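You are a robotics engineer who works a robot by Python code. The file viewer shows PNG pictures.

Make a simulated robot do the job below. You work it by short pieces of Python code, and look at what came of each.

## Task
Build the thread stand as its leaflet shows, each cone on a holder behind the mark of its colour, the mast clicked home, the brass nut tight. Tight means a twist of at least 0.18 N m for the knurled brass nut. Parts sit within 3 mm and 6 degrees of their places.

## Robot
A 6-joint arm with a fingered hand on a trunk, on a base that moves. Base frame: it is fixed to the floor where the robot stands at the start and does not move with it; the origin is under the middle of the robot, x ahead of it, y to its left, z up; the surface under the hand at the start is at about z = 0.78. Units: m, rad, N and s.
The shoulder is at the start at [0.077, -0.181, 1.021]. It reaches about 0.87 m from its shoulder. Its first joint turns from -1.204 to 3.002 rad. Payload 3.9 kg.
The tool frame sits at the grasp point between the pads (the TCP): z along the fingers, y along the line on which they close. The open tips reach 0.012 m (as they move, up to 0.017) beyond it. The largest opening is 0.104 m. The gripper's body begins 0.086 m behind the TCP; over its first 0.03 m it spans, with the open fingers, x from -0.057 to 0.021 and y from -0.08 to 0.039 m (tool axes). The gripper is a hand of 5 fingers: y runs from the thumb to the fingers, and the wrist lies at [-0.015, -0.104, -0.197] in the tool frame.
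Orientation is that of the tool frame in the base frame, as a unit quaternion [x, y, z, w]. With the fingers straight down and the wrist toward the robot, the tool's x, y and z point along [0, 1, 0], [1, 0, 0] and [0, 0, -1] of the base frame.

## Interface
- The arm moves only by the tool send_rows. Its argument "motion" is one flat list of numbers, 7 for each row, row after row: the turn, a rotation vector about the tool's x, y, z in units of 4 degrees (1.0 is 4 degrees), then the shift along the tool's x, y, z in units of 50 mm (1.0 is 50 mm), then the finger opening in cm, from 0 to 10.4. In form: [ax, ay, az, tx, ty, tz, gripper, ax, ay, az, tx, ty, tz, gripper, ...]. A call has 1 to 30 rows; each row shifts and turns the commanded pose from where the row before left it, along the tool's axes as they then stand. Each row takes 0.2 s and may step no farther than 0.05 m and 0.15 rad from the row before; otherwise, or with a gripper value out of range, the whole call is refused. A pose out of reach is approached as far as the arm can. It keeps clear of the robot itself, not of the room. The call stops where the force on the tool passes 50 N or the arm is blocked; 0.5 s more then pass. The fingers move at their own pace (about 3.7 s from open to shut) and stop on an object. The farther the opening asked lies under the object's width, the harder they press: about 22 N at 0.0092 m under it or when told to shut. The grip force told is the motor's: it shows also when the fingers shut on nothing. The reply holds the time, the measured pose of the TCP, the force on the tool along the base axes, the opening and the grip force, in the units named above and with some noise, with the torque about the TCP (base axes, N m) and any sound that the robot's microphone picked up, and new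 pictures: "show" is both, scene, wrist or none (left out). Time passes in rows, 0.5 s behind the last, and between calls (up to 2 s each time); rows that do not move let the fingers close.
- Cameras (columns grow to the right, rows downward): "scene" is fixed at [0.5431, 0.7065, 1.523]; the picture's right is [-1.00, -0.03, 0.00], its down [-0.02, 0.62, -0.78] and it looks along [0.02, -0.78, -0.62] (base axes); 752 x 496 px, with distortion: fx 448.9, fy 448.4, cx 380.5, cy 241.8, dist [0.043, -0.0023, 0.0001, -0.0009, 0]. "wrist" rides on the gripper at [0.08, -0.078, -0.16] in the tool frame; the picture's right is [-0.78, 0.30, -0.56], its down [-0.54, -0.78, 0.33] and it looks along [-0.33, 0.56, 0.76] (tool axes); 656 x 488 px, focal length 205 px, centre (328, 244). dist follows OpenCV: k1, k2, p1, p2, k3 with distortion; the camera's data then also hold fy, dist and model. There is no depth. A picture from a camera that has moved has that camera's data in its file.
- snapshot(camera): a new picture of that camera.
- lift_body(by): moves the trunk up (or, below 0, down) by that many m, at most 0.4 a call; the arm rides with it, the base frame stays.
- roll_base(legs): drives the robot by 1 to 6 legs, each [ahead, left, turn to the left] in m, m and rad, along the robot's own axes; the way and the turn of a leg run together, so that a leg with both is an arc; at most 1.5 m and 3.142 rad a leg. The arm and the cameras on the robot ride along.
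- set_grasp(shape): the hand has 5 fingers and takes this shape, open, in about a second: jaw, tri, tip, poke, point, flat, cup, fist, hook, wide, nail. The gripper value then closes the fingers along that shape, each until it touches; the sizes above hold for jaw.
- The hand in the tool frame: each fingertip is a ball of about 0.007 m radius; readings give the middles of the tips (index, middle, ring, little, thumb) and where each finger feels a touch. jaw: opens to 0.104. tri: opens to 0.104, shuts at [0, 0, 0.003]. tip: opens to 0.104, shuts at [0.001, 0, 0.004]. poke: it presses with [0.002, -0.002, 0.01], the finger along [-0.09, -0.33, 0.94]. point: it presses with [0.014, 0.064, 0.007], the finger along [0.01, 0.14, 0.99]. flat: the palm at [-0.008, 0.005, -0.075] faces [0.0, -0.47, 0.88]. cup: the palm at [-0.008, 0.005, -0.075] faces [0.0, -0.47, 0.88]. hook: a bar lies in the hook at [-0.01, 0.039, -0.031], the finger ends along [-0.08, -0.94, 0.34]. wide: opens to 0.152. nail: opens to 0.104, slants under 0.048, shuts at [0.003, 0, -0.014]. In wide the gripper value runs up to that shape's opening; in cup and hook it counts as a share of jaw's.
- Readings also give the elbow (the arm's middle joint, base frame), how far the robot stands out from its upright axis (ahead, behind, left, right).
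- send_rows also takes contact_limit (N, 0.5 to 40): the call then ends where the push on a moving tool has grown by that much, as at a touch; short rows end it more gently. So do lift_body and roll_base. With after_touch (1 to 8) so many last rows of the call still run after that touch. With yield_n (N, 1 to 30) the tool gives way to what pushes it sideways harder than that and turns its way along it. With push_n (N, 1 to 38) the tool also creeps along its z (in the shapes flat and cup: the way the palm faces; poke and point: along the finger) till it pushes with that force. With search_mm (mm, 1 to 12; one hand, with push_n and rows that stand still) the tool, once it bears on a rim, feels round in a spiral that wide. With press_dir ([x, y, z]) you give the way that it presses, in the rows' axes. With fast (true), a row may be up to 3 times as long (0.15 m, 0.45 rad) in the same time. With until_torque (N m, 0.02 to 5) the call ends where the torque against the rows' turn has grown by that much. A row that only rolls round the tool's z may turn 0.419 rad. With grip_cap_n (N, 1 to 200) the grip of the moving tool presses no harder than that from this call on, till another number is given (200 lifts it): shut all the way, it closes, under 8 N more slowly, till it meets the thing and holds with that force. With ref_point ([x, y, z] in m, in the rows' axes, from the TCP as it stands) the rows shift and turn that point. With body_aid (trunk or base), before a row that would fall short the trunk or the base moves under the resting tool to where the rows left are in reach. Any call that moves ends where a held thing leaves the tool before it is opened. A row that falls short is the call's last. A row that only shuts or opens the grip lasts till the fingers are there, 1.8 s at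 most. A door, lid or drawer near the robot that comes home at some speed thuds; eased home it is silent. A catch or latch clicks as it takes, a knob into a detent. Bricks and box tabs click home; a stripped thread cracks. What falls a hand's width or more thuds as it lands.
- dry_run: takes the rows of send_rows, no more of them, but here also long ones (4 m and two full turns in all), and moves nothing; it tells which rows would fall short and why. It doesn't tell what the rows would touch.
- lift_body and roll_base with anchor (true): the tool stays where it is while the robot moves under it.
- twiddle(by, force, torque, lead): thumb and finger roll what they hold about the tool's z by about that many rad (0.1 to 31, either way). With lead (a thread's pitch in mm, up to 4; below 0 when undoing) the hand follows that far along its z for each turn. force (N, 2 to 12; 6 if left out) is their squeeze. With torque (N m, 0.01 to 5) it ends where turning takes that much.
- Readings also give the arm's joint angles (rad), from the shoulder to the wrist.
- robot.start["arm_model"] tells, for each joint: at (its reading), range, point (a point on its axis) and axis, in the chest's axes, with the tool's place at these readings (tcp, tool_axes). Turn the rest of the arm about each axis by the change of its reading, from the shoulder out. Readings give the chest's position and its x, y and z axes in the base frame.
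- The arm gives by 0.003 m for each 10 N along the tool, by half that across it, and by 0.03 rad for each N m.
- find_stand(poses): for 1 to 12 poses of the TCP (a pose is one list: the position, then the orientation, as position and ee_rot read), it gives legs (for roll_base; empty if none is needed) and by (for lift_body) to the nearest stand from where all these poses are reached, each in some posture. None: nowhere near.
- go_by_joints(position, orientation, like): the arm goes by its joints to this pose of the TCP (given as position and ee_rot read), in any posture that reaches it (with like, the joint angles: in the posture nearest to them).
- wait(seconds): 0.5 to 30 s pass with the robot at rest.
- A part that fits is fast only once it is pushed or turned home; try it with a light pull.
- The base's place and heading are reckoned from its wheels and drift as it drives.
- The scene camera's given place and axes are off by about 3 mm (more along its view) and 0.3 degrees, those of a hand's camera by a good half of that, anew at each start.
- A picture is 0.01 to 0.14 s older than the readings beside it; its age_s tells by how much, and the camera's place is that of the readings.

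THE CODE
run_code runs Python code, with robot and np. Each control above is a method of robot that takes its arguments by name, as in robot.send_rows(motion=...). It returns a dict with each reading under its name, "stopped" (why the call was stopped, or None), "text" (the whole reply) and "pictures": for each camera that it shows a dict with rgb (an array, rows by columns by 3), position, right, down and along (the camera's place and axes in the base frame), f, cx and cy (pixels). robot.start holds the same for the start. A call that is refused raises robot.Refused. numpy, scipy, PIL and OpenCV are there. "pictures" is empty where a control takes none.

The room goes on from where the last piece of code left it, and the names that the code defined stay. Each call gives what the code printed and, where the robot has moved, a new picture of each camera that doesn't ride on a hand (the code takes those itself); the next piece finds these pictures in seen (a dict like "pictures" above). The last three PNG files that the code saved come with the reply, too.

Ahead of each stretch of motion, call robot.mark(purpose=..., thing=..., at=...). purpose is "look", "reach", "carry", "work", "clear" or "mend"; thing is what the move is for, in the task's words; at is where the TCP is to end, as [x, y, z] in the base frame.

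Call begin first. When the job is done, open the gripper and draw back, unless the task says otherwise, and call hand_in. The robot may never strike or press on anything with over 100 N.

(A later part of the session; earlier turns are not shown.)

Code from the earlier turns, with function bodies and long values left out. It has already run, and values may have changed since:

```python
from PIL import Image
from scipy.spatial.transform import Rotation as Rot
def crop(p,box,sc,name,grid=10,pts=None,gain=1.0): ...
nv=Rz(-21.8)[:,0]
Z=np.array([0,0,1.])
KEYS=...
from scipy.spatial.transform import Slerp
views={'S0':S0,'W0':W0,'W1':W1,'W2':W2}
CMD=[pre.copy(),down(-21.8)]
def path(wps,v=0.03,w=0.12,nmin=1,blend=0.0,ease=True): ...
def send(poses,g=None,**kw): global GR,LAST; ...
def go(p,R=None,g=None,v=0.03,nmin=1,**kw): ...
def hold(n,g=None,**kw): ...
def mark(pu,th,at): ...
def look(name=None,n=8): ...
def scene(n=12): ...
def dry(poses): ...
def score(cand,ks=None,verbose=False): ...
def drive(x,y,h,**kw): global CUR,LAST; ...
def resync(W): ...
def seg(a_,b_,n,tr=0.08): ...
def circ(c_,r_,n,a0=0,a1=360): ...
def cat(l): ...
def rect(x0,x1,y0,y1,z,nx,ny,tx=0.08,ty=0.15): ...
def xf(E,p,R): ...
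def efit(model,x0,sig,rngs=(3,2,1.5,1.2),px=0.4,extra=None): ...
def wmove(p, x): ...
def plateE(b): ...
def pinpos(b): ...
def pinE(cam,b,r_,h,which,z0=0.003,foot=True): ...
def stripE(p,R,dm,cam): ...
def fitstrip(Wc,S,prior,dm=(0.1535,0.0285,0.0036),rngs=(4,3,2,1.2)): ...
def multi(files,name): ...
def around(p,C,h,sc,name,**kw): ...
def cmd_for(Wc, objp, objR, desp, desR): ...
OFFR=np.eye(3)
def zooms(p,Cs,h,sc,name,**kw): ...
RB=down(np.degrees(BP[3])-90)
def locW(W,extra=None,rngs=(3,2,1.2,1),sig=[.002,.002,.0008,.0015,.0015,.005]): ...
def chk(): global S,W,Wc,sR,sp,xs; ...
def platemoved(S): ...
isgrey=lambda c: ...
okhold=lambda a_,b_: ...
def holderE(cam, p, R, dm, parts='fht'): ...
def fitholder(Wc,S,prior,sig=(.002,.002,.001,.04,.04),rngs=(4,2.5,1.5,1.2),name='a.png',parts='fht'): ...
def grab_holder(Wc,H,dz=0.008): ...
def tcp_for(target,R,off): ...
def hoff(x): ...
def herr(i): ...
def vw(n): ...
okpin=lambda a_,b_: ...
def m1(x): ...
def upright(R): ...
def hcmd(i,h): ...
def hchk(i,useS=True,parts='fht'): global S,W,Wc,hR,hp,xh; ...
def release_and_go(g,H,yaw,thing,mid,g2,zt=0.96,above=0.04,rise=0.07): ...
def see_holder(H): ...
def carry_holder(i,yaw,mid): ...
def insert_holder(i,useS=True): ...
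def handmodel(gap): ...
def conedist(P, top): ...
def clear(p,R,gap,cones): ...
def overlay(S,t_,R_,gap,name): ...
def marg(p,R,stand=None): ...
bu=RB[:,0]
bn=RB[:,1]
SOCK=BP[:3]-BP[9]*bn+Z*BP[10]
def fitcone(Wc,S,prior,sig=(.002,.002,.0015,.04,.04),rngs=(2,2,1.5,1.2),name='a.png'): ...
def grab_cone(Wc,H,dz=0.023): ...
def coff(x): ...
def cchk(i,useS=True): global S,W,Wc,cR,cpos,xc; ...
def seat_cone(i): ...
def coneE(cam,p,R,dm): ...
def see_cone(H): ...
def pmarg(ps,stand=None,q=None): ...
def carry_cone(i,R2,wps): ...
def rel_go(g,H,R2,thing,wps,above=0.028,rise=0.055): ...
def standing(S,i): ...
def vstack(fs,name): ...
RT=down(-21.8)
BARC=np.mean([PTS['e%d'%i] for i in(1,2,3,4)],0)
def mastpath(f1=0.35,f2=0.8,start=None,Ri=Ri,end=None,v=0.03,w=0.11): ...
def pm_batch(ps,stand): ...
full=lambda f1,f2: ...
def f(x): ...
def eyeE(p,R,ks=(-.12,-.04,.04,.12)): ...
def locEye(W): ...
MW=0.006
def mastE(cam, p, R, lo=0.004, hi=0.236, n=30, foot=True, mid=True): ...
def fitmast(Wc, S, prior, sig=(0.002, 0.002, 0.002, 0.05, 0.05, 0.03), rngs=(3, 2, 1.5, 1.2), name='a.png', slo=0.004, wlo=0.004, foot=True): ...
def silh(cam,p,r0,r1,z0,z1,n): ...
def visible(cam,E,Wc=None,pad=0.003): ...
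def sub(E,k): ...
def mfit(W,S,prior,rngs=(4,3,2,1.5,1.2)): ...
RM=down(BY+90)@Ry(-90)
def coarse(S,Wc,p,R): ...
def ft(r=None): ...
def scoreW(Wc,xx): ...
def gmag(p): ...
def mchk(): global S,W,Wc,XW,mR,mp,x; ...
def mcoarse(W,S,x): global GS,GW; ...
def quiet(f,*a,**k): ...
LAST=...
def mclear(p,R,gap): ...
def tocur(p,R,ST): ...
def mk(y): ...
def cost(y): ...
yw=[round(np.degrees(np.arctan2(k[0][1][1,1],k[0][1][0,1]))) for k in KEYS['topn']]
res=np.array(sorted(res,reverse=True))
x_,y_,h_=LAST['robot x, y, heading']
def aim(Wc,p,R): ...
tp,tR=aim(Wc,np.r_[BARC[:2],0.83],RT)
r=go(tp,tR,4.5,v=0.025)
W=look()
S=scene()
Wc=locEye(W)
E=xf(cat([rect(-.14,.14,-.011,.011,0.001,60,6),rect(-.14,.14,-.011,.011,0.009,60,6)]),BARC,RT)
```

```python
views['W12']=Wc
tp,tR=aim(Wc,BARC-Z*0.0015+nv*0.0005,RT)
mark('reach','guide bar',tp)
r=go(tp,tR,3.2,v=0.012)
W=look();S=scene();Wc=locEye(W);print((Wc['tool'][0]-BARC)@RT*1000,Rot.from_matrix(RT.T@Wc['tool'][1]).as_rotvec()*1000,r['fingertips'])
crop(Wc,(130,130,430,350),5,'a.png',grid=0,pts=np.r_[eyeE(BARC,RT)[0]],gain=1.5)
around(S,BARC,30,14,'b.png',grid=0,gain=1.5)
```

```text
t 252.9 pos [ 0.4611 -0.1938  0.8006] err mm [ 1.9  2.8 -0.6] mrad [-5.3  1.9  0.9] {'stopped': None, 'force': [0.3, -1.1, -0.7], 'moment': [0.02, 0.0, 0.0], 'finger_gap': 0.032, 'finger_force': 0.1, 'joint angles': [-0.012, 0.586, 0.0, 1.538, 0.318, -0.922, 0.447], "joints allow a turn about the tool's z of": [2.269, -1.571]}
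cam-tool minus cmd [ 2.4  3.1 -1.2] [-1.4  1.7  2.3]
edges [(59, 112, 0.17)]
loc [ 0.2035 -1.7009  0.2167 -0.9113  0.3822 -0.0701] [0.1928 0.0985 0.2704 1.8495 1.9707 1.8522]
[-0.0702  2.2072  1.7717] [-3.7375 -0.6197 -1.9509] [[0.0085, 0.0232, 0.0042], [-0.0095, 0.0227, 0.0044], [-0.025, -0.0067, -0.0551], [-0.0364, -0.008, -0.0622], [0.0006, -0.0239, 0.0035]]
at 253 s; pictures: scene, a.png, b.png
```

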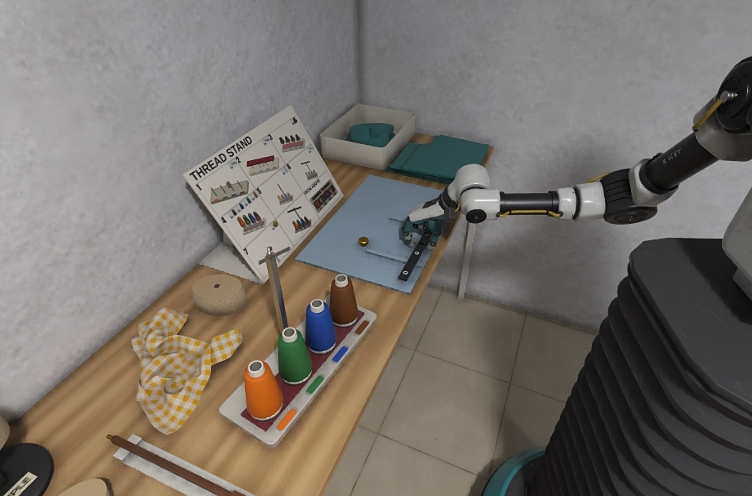

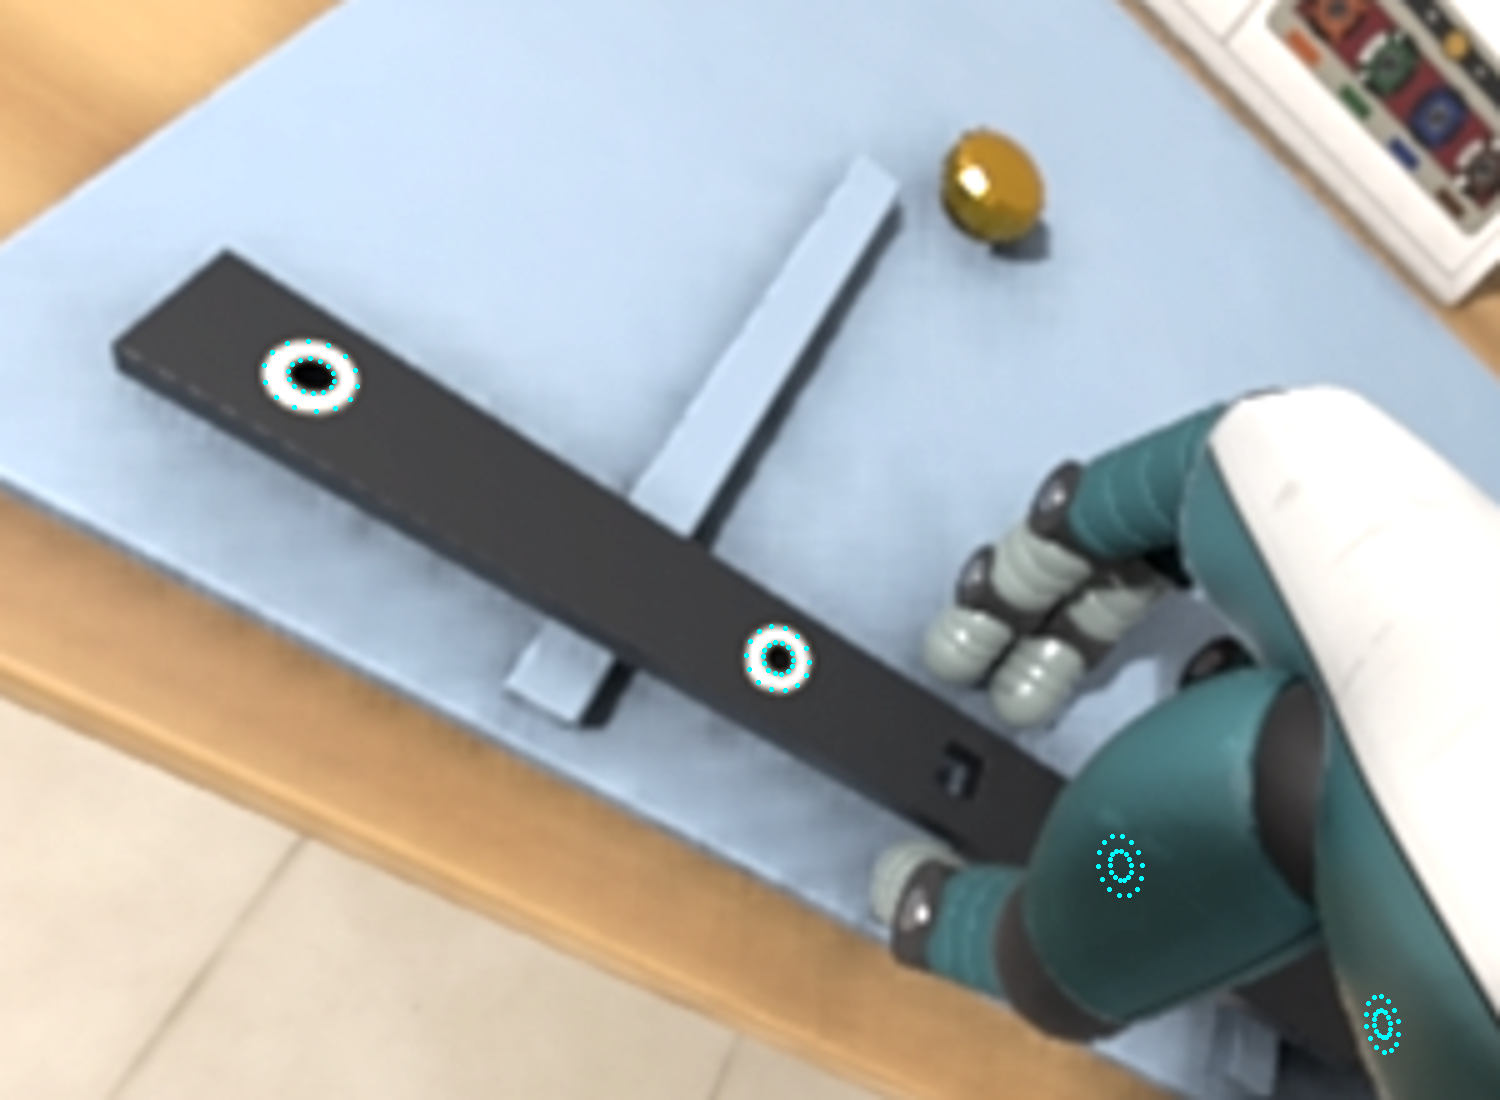

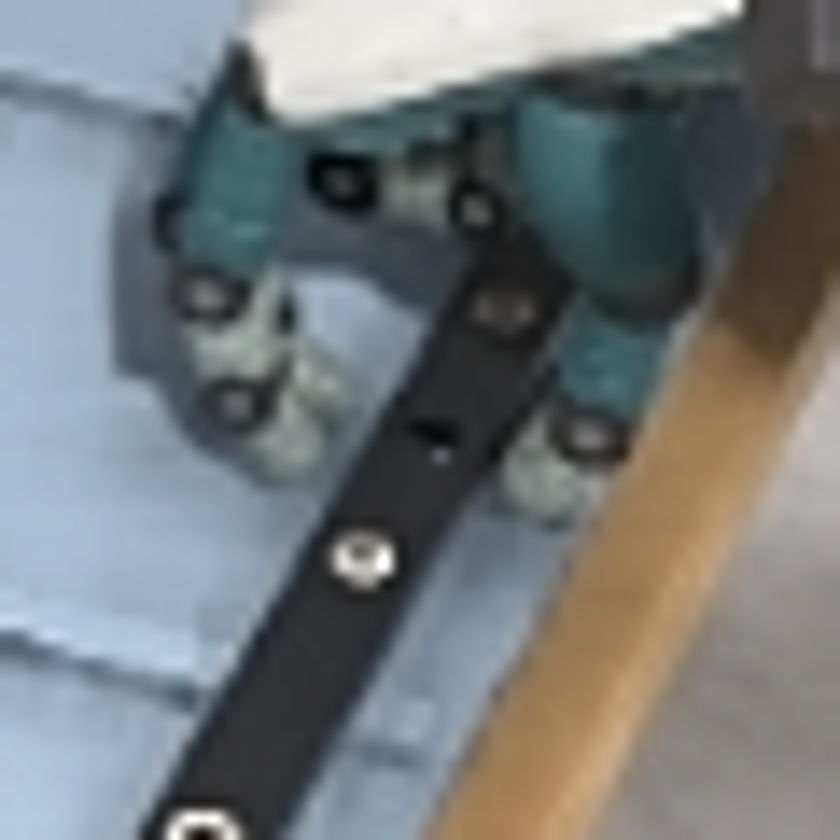

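```python
views['W13']=Wc
r=send([(CMD[0]-nv*0.0015+Z*0.0004,CMD[1])],3.2)
r=hold(3,0,grip_cap_n=10);print(r['fingertips'])
def barE(p,R,cam=None,x0=-0.012):
    return xf(cat([seg((x0,.011,.001),(.138,.011,.001),40,0),seg((0.015,-.011,.009),(.138,-.011,.009),30,0),seg((.14,-.009,.001),(.14,.009,.001),8,0)]),p,R)
def barfit(W,x0):
    t_,R_=W['tool']
    def un(x): return t_+R_@x[:3],R_@Rot.from_rotvec(x[3:6]).as_matrix()
    def m(x): return [(W,eyeE(*un(x),ks=(.04,.12)),None),(W,barE(*un(x),x0=0.02),None)]
    x,sd=efit(m,x0,[.002,.002,.002,.05,.05,.05],(4,3,2,1.5,1.2,1));print('bar in hand',x*1000,sd*1000)
    crop(W,(130,130,430,350),5,'a.png',grid=0,pts=np.r_[m(x)[0][1][0],m(x)[1][1][0],xf(rect(-.0043,.0043,-.0043,.0043,.001,4,4),*un(x))[0]],gain=1.5)
    return x
print(barfit(views['W13'],np.r_[0,-0.0022,-0.0018,0,0,0]))
W=look();xb=barfit(W,np.r_[0,-0.0005,-0.0015,0,0,0])
```

```text
t 253.5 pos [ 0.4581 -0.1963  0.7997] err mm [ 0.3 -0.3 -1.9] mrad [-5.9 -0.8  0.9] {'stopped': None, 'force': [0.2, 0.1, -0.1], 'moment': [0.03, 0.0, 0.0], 'finger_gap': 0.0324, 'finger_force': 0.1, 'joint angles': [-0.021, 0.592, 0.0, 1.546, 0.319, -0.92, 0.452], "joints allow a turn about the tool's z of": [2.269, -1.571]}
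t 255.3 pos [ 0.458  -0.1962  0.7994] err mm [ 0.2 -0.2 -2.2] mrad [-4.2  0.3  0.9] {'stopped': None, 'force': [-0.8, 0.9, 0.2], 'mean force': [-0.03, 0.03, -0.1], 'moment': [-0.04, 0.03, 0.01], 'finger_gap': 0.0188, 'finger_force': 9.8, 'touch': [[0.0095, 0.0103, 0.0045], [-0.0094, 0.0102, 0.0023], None, None, [0.0005, -0.0125, 0.0034]], 'joint angles': [-0.021, 0.59, 0.0, 1.546, 0.319, -0.92, 0.454], "joints allow a turn about the tool's z of": [2.269, -1.571]}
[[0.0084, 0.0151, 0.0038], [-0.0087, 0.0153, 0.0027], [-0.0243, -0.0071, -0.0631], [-0.0362, -0.0082, -0.0683], [-0.0006, -0.0165, 0.0027]]
edges [(40, 56, 0.22), (78, 78, 0.05)]
bar in hand [  1.7317   0.3053   3.5275 -22.4549  -1.1192   3.046 ] [ 0.1365  0.3967  0.8061 15.2782  7.9278  3.7751]
[ 0.0017  0.0003  0.0035 -0.0225 -0.0011  0.003 ]
cam-tool minus cmd [ 0.9  1.7 -3.4] [-2.5  1.1  1.9]
edges [(40, 56, 0.25), (78, 78, 0.02)]
bar in hand [  2.6625   2.523    3.8965 -21.495   -1.2688  -1.4461] [ 0.1391  0.4103  0.8169 15.4974  7.902   3.8503]
at 255 s; pictures: scene, a.png
```

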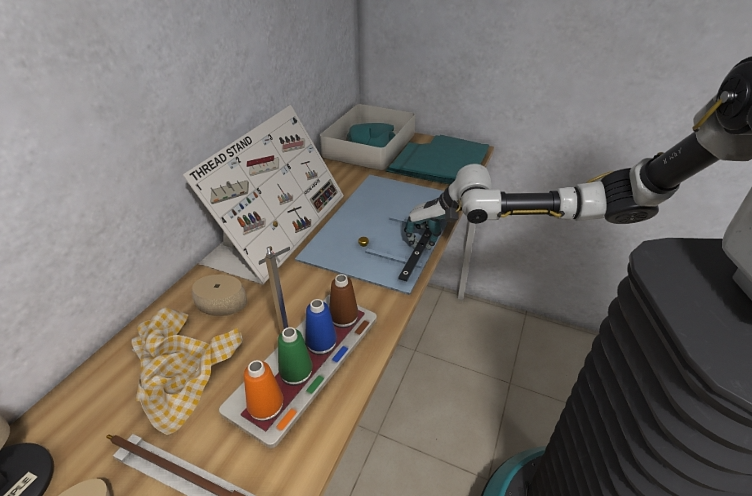

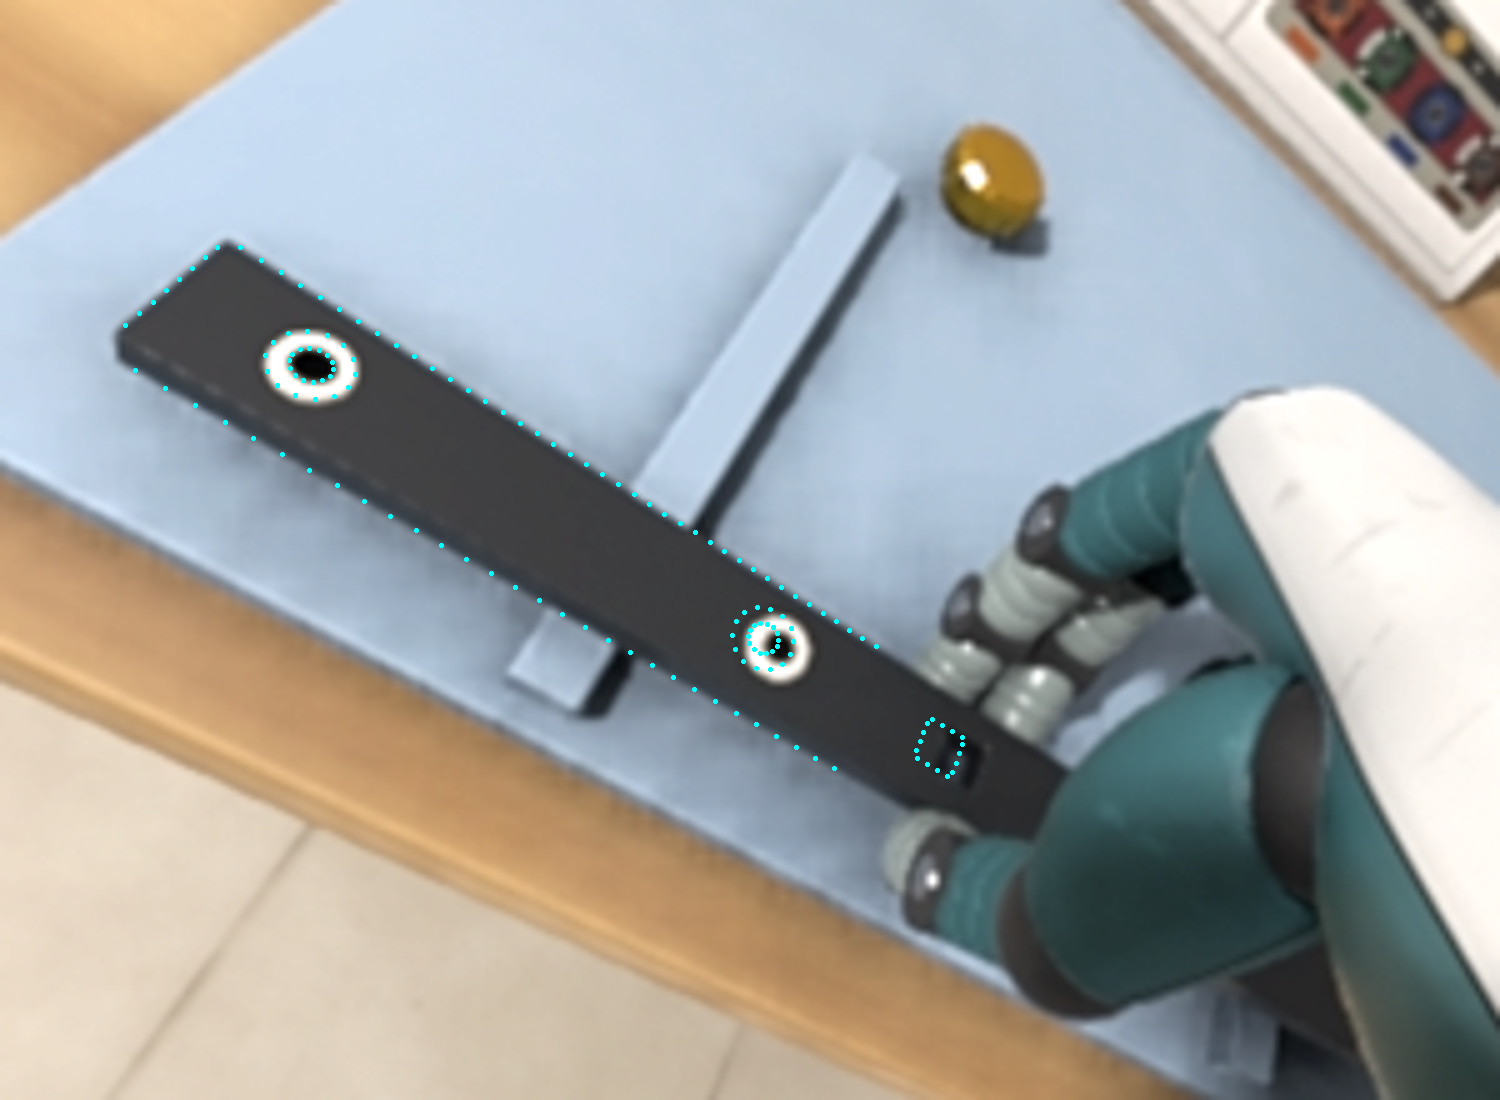

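```python
S=scene();Wg=locEye(W);print((BARC-Wg['tool'][0])@RT*1000,Rot.from_matrix(Wg['tool'][1].T@RT).as_rotvec()*1000)
def barE(p,R,D,x0=0.02):
    w_,zt,zb,L=D[:4]
    return xf(cat([seg((x0,w_,zt),(.138,w_,zt),40,0),seg((x0,-w_,zb),(.138,-w_,zb),30,0),seg((L,-.009,zt),(L,.009,zt),8,0)]),p,R)
def holeE(p,R,D): return xf(cat([seg((-D[4],-.003,D[1]),(-D[4],.003,D[1]),5,0),seg((-.003,D[4],D[1]),(.003,D[4],D[1]),5,0)]),p,R)
def eyeE2(p,R,D,ks=(-.12,-.04,.04,.12)): return xf(cat([circ((k,0,0),r_,14) for k in ks for r_ in D[5:7]]),p,R)
V=[views['W11'],views['W12'],views['W13']]
def m(x):
    D=x[:7];o=[]
    for i,v in enumerate(V):
        c_=wmove(v,x[7+6*i:13+6*i])
        o+=[(c_,eyeE2(BARC,RT,D,[(-.04,.04,.12),(-.12,.04,.12),(.04,.12)][i]),None),(c_,barE(BARC,RT,D),None),(c_,holeE(BARC,RT,D),None)]
    o.append((c_,xf(seg((0.02,-D[0],D[1]),(.1,-D[0],D[1]),30,0),BARC,RT),None))
    return o
x_,sd=efit(m,[.011,.001,.0075,.14,.0043,.0028,.0057]+[0]*18,[.001,.001,.002,.001,.001,.0005,.0005]+[.001,.001,.001,.002,.002,.004]*3,(1.2,1,0.8));print(x_*1000,sd[:7]*1000);BD=x_[:7]
M=m(x_);crop(M[6][0],(140,160,380,320),6,'a.png',grid=0,pts=np.concatenate([k[1][0] for k in M[6:]]),gain=2)
around(views['W13'],BARC,20,22,'b.png',grid=0,gain=3)
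```

```text
edges [(59, 112, 0.2)]
loc [ 1.1177 -0.9869  1.9101 -0.3298  0.1628 -2.3556] [0.2046 0.1072 0.2975 1.9207 1.9837 1.9468]
[ 0.8687 -0.4424 -1.8349] [ 4.7014  0.8363 -0.7677]
edges [(84, 84, 0.21), (69, 78, 0.1), (10, 10, 0.19), (84, 84, 0.11), (77, 78, 0.09), (10, 10, 0.1), (55, 56, 0.19), (76, 78, 0.02), (10, 10, 0.1), (12, 30, 0.09)]
[ 10.8209   1.0631   7.6088 139.5614   4.4479   2.6653   5.6869  -0.3306   0.0893   0.0351   0.3845   0.3379  -2.3125   0.075   -0.0363  -0.2606
   0.2774  -0.266   -0.6487   0.1451  -0.076   -0.3219   0.1523   0.0112  -0.3348] [0.0587 0.1615 0.2332 0.1055 0.1192 0.0467 0.0429]
at 255 s; pictures: a.png, b.png
```

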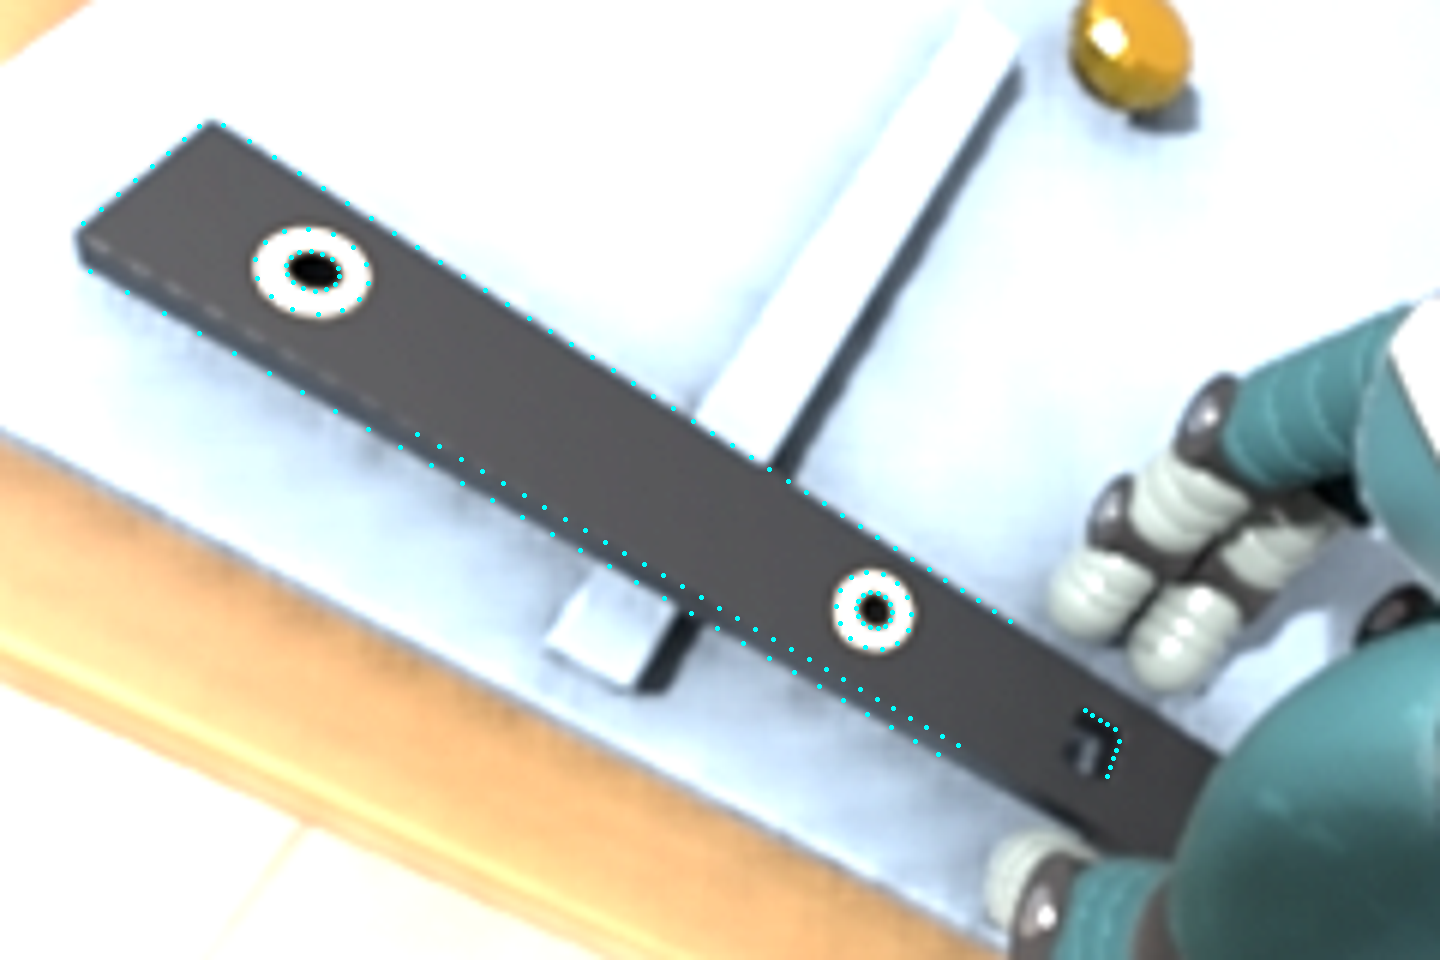

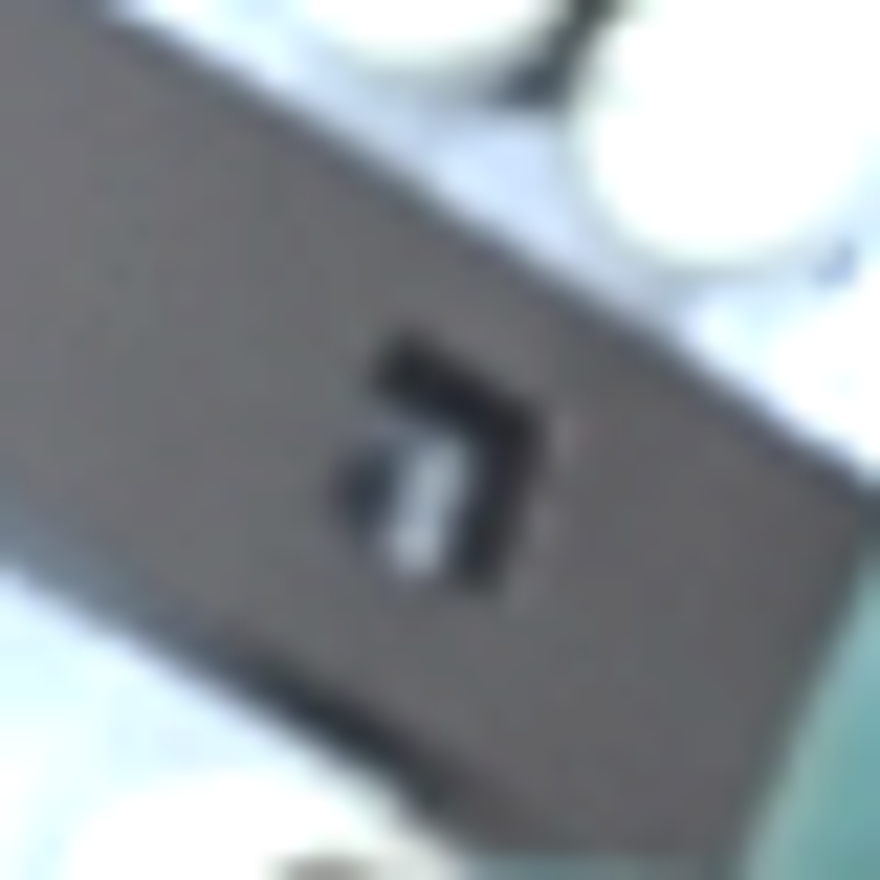

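```python
def barfit(W,x0,show=True):
    t_,R_=W['tool']
    def un(x): return t_+R_@x[:3],R_@Rot.from_rotvec(x[3:6]).as_matrix()
    def m(x): return [(W,eyeE2(*un(x),BD,(.04,.12)),None),(W,barE(*un(x),BD),None),(W,holeE(*un(x),BD),None)]
    x,sd=efit(m,x0,[.001,.001,.001,.05,.05,.05],(1.5,1.2,1,1));print('bar in hand',x*1000,sd*1000)
    if show: crop(W,(130,130,430,350),5,'a.png',grid=0,pts=np.concatenate([k[1][0] for k in m(x)]),gain=1.5)
    return x
xb=barfit(W,np.r_[0.0009,-0.0004,-0.0018,0.004,0,0])
p0=CMD[0].copy();R0=CMD[1].copy();sl=Slerp([0,1],Rot.from_matrix([R0,RB]));TOP=np.r_[SOCK[:2],1.033]
wps=[(p0+Z*0.06,R0),(np.array([0.57,-0.10,1.03]),sl(0.4).as_matrix()),(TOP-bu*0.16-bn*0.01+Z*0.058,sl(0.8).as_matrix()),(TOP-bu*0.03+Z*0.055,RB),(TOP+Z*0.042,RB)]
ps=[(p0+Z*0.004,R0)]+path(wps,v=0.025,blend=0.04);m_=pmarg(ps);print(len(ps),m_,dry(ps[:30]))
print([((p-TOP)@RB*1000).round().tolist() for p,R in ps[-14:]])
```

```text
edges [(56, 56, 0.2), (77, 78, 0.01), (10, 10, 0.1)]
bar in hand [ 0.899  -0.4076 -2.0796  2.5414 -0.6489 -2.106 ] [ 0.1022  0.2063  0.3762 11.7081  4.4863  2.3759]
31 (array([51, 52, 53, 53, 50, 48, 47, 47, 47, 47, 48, 48, 48, 43, 38, 36, 34, 34, 34, 35, 37, 39, 41, 44, 42, 38, 35, 33, 31, 29, 27]), np.float64(0.1), array([ 1.2021, -0.2327,  0.5973, -0.5011, -1.3002,  0.71  ])) ok
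[[-236.0, -24.0, -23.0], [-215.0, -20.0, -33.0], [-193.0, -16.0, -42.0], [-173.0, -13.0, -50.0], [-152.0, -10.0, -54.0], [-132.0, -8.0, -57.0], [-112.0, -6.0, -57.0], [-94.0, -5.0, -56.0], [-76.0, -4.0, -56.0], [-59.0, -2.0, -55.0], [-43.0, -1.0, -53.0], [-28.0, -1.0, -51.0], [-14.0, -0.0, -48.0], [-0.0, -0.0, -42.0]]
at 255 s; pictures: scene, a.png
```

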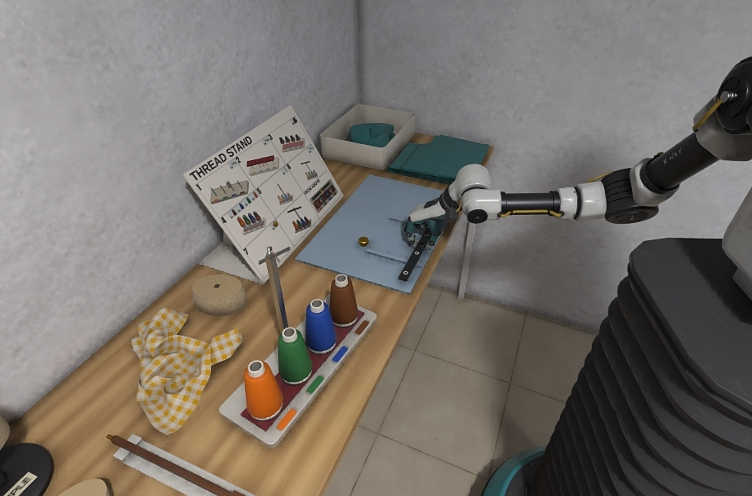

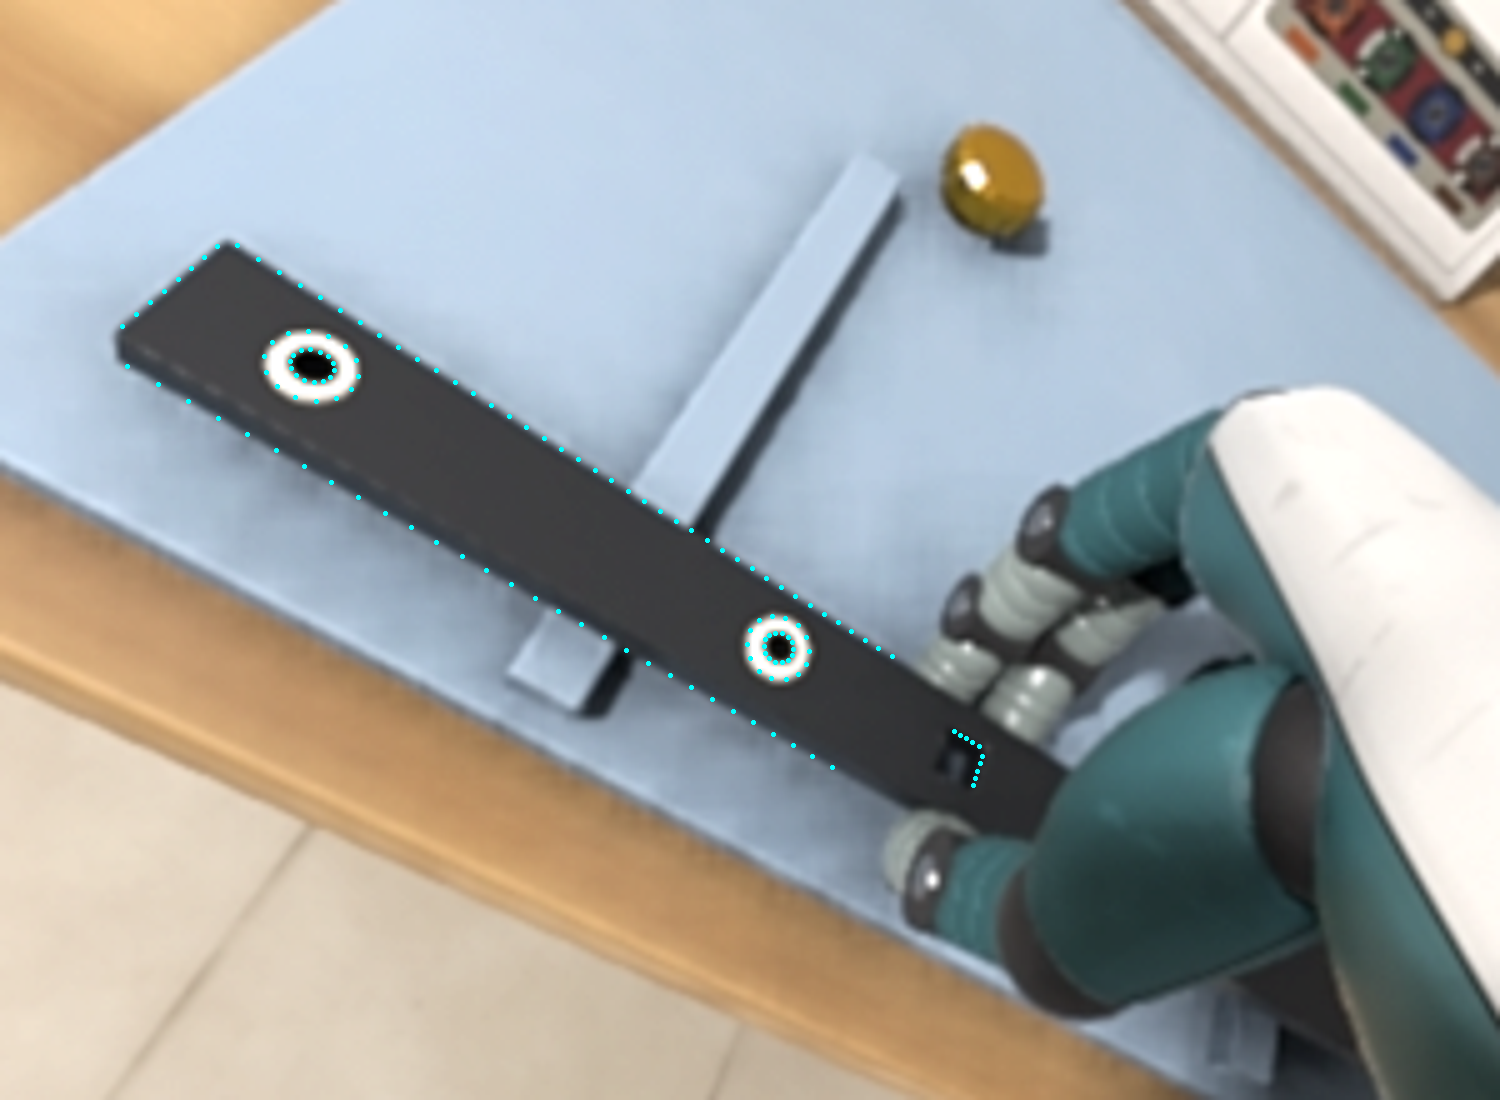

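```python
mark('carry','guide bar',TOP+Z*0.042)
r=send(ps[:4]);W=look();xb1=barfit(W,xb)
if np.abs(xb1-xb)[:3].max()<0.0015 and np.abs(xb1-xb)[3:].max()<0.05 and r['finger_gap']>0.016:
    r=send(ps[4:]);W=look();S=scene();xb1=barfit(W,xb1)
    Image.fromarray(W['rgb']).resize((1312,976)).save('c.png');around(S,TOP+Z*0.02,75,7,'b.png',grid=0,gain=1.2)
```

```text
t 256.5 pos [ 0.4605 -0.1921  0.8446] err mm [ 0.1  1.7 -1.3] mrad [-5.9 -0.8  0.9] {'stopped': None, 'force': [-0.1, -0.2, -0.9], 'moment': [-0.02, -0.04, 0.0], 'finger_gap': 0.018, 'finger_force': 10.1, 'touch': [[0.0087, 0.0104, 0.0027], [-0.0094, 0.01, 0.0036], None, None, [-0.0001, -0.0113, 0.0034]], 'joint angles': [-0.035, 0.663, 0.0, 1.676, 0.356, -1.026, 0.513], "joints allow a turn about the tool's z of": [2.443, -1.92]}
cam-tool minus cmd [ 0.8  1.4 -3.1] [-2.3  1.   2.6]
edges [(53, 56, 0.2), (77, 78, 0.1), (10, 10, 0.15)]
bar in hand [ 0.7409 -0.4394 -2.1064 17.701   7.006   7.4555] [ 0.1048  0.2127  0.3855 12.1642  4.6074  2.5177]
t 263.0 pos [0.7458 0.1383 1.0727] err mm [ 1.3  1.2 -2.3] mrad [ 1.4  5.5 -0.5] {'stopped': None, 'force': [-0.4, -1.2, -0.1], 'moment': [-0.01, 0.04, -0.02], 'finger_gap': 0.018, 'finger_force': 10.4, 'touch': [[0.0086, 0.0097, 0.0039], [-0.0082, 0.0104, 0.0042], None, None, [0.0004, -0.0119, 0.0032]], 'joint angles': [1.197, -0.237, 0.0, 0.614, -0.506, -1.314, 0.709], "joints allow a turn about the tool's z of": [0.175, -1.222]}
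cam-tool minus cmd [ 2.1  2.1 -2.9] [ 0.9  3.  -1.8]
edges [(55, 56, 0.2), (76, 78, 0.1), (9, 10, 0.06)]
bar in hand [ 0.6734 -0.4926 -1.8847 -5.4908  8.9394  7.2232] [ 0.1025  0.2132  0.3915 12.7153  4.6736  2.473 ]
at 263 s; pictures: scene, a.png, c.png, b.png
```

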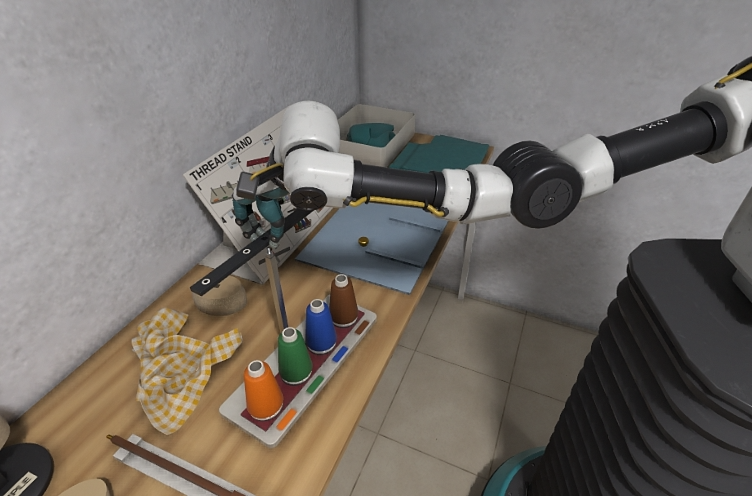

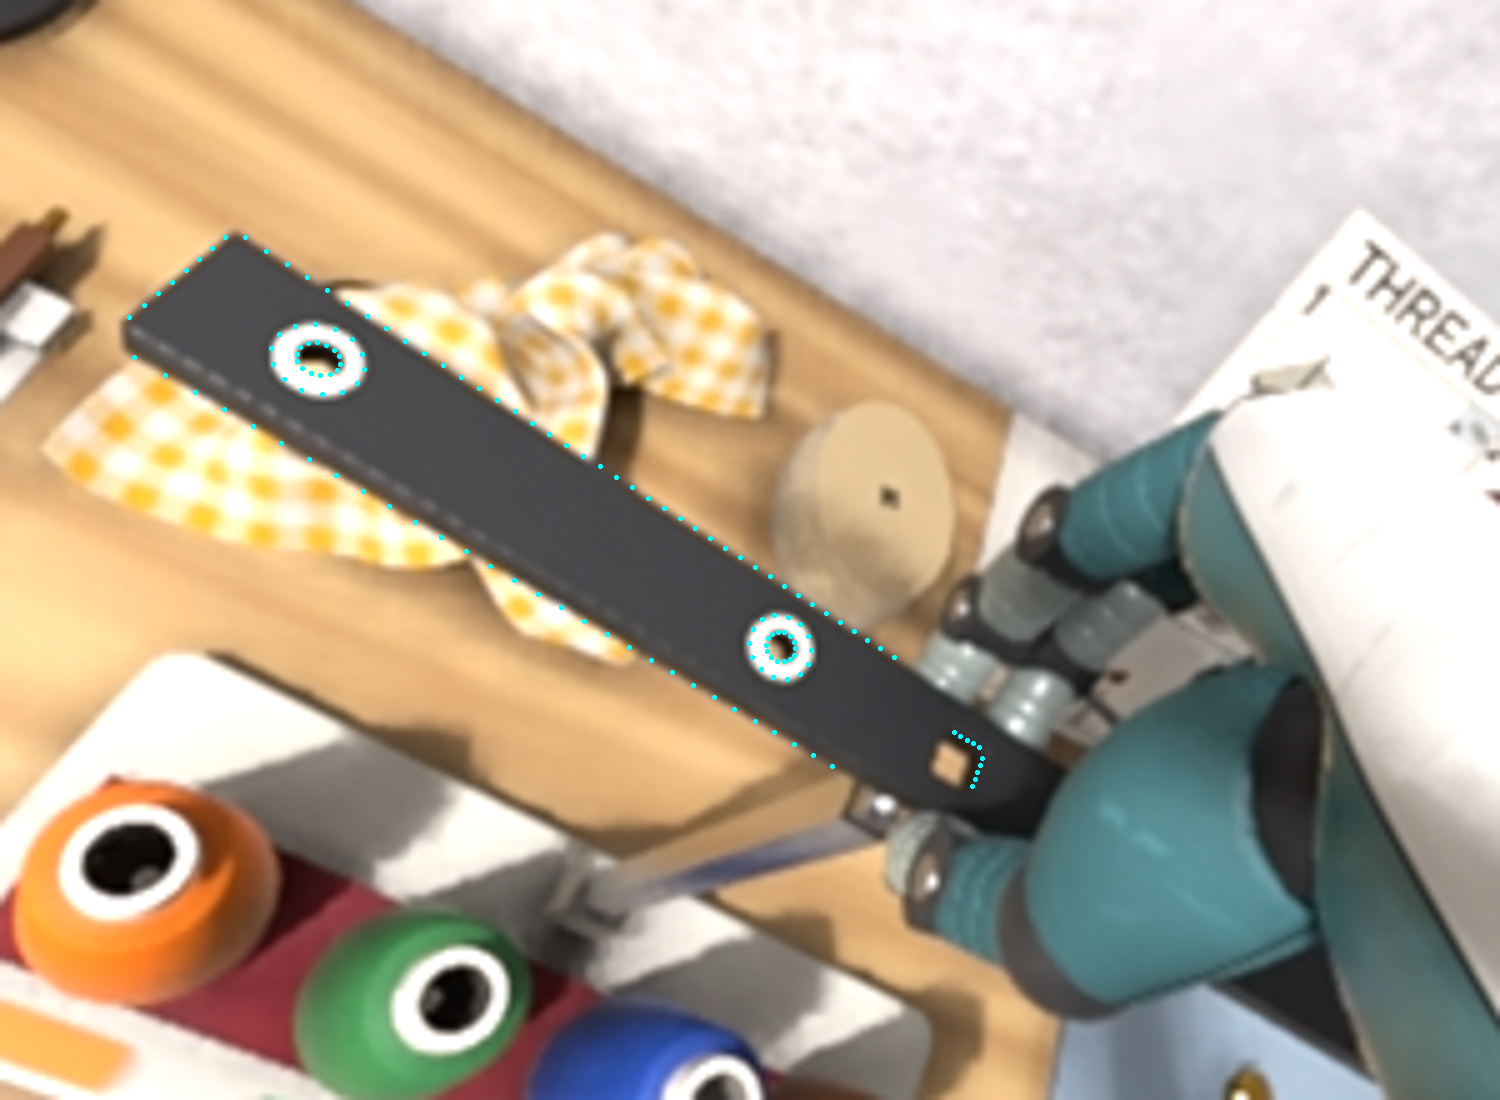

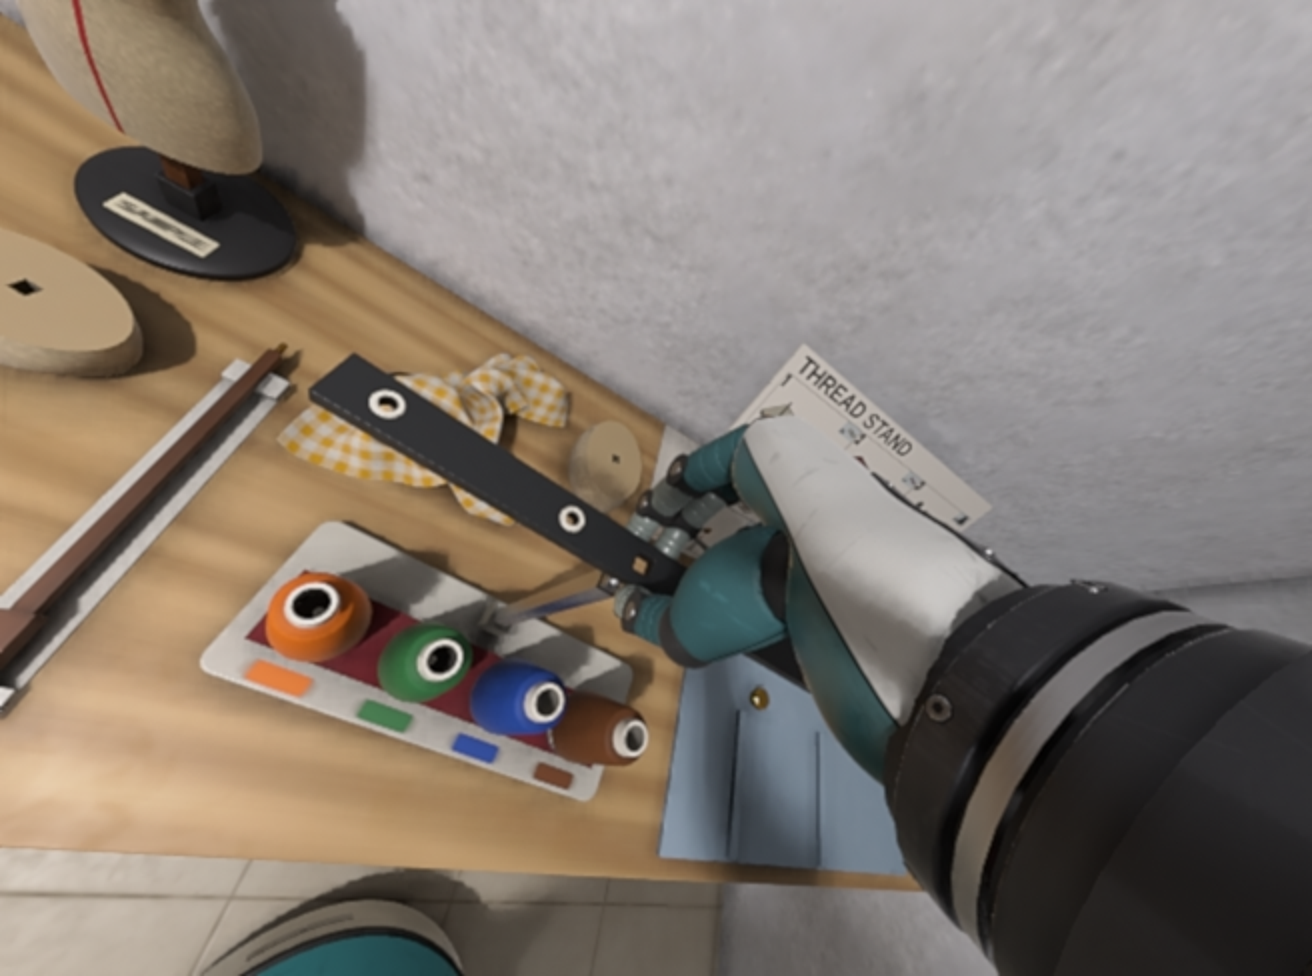

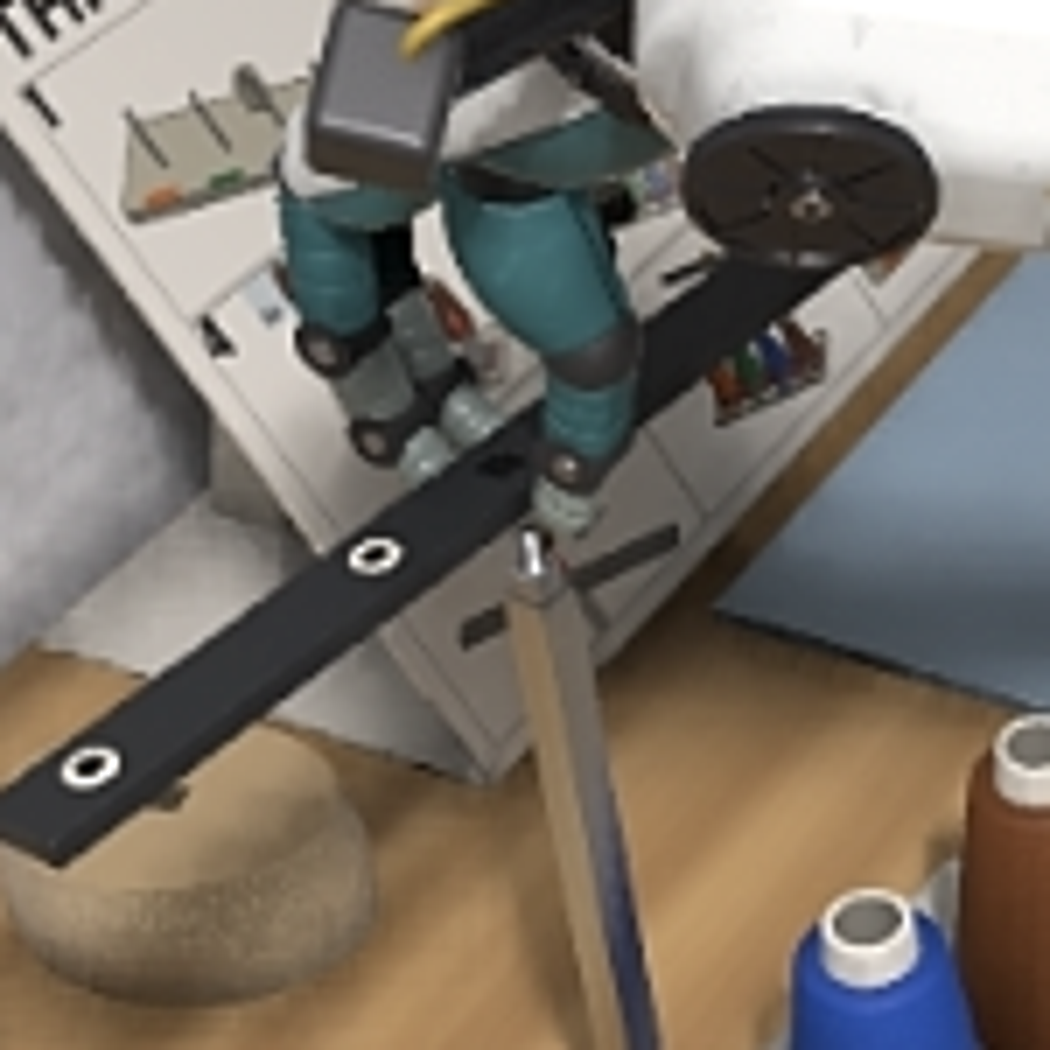

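```python
print(MW,RM)
Wc=locW(W);print(Wc['tool'][0]-W['tool'][0])
FOOT=np.r_[SOCK[:2],1.033-0.2405]
around(Wc,TOP-Z*0.04,45,12,'a.png',grid=0,gain=1.3,pts=np.r_[mastE(Wc,FOOT,RM,0.04,0.238,30,False)[0],xf(rect(-.006,.006,-.006,.006,0,4,4),TOP,RB)[0]])
```

```text
0.006 [[-0.      0.4934  0.8698]
 [ 0.      0.8698 -0.4934]
 [-1.      0.     -0.    ]]
edges [(136, 210, 0.11)]
loc [ 0.4133  0.6305 -2.5114 -0.4748 -0.1111  4.3649] [0.4188 0.4421 0.4131 1.4283 1.4335 0.6614]
[ 0.0004  0.0006 -0.0025]
at 263 s; pictures: a.png
```

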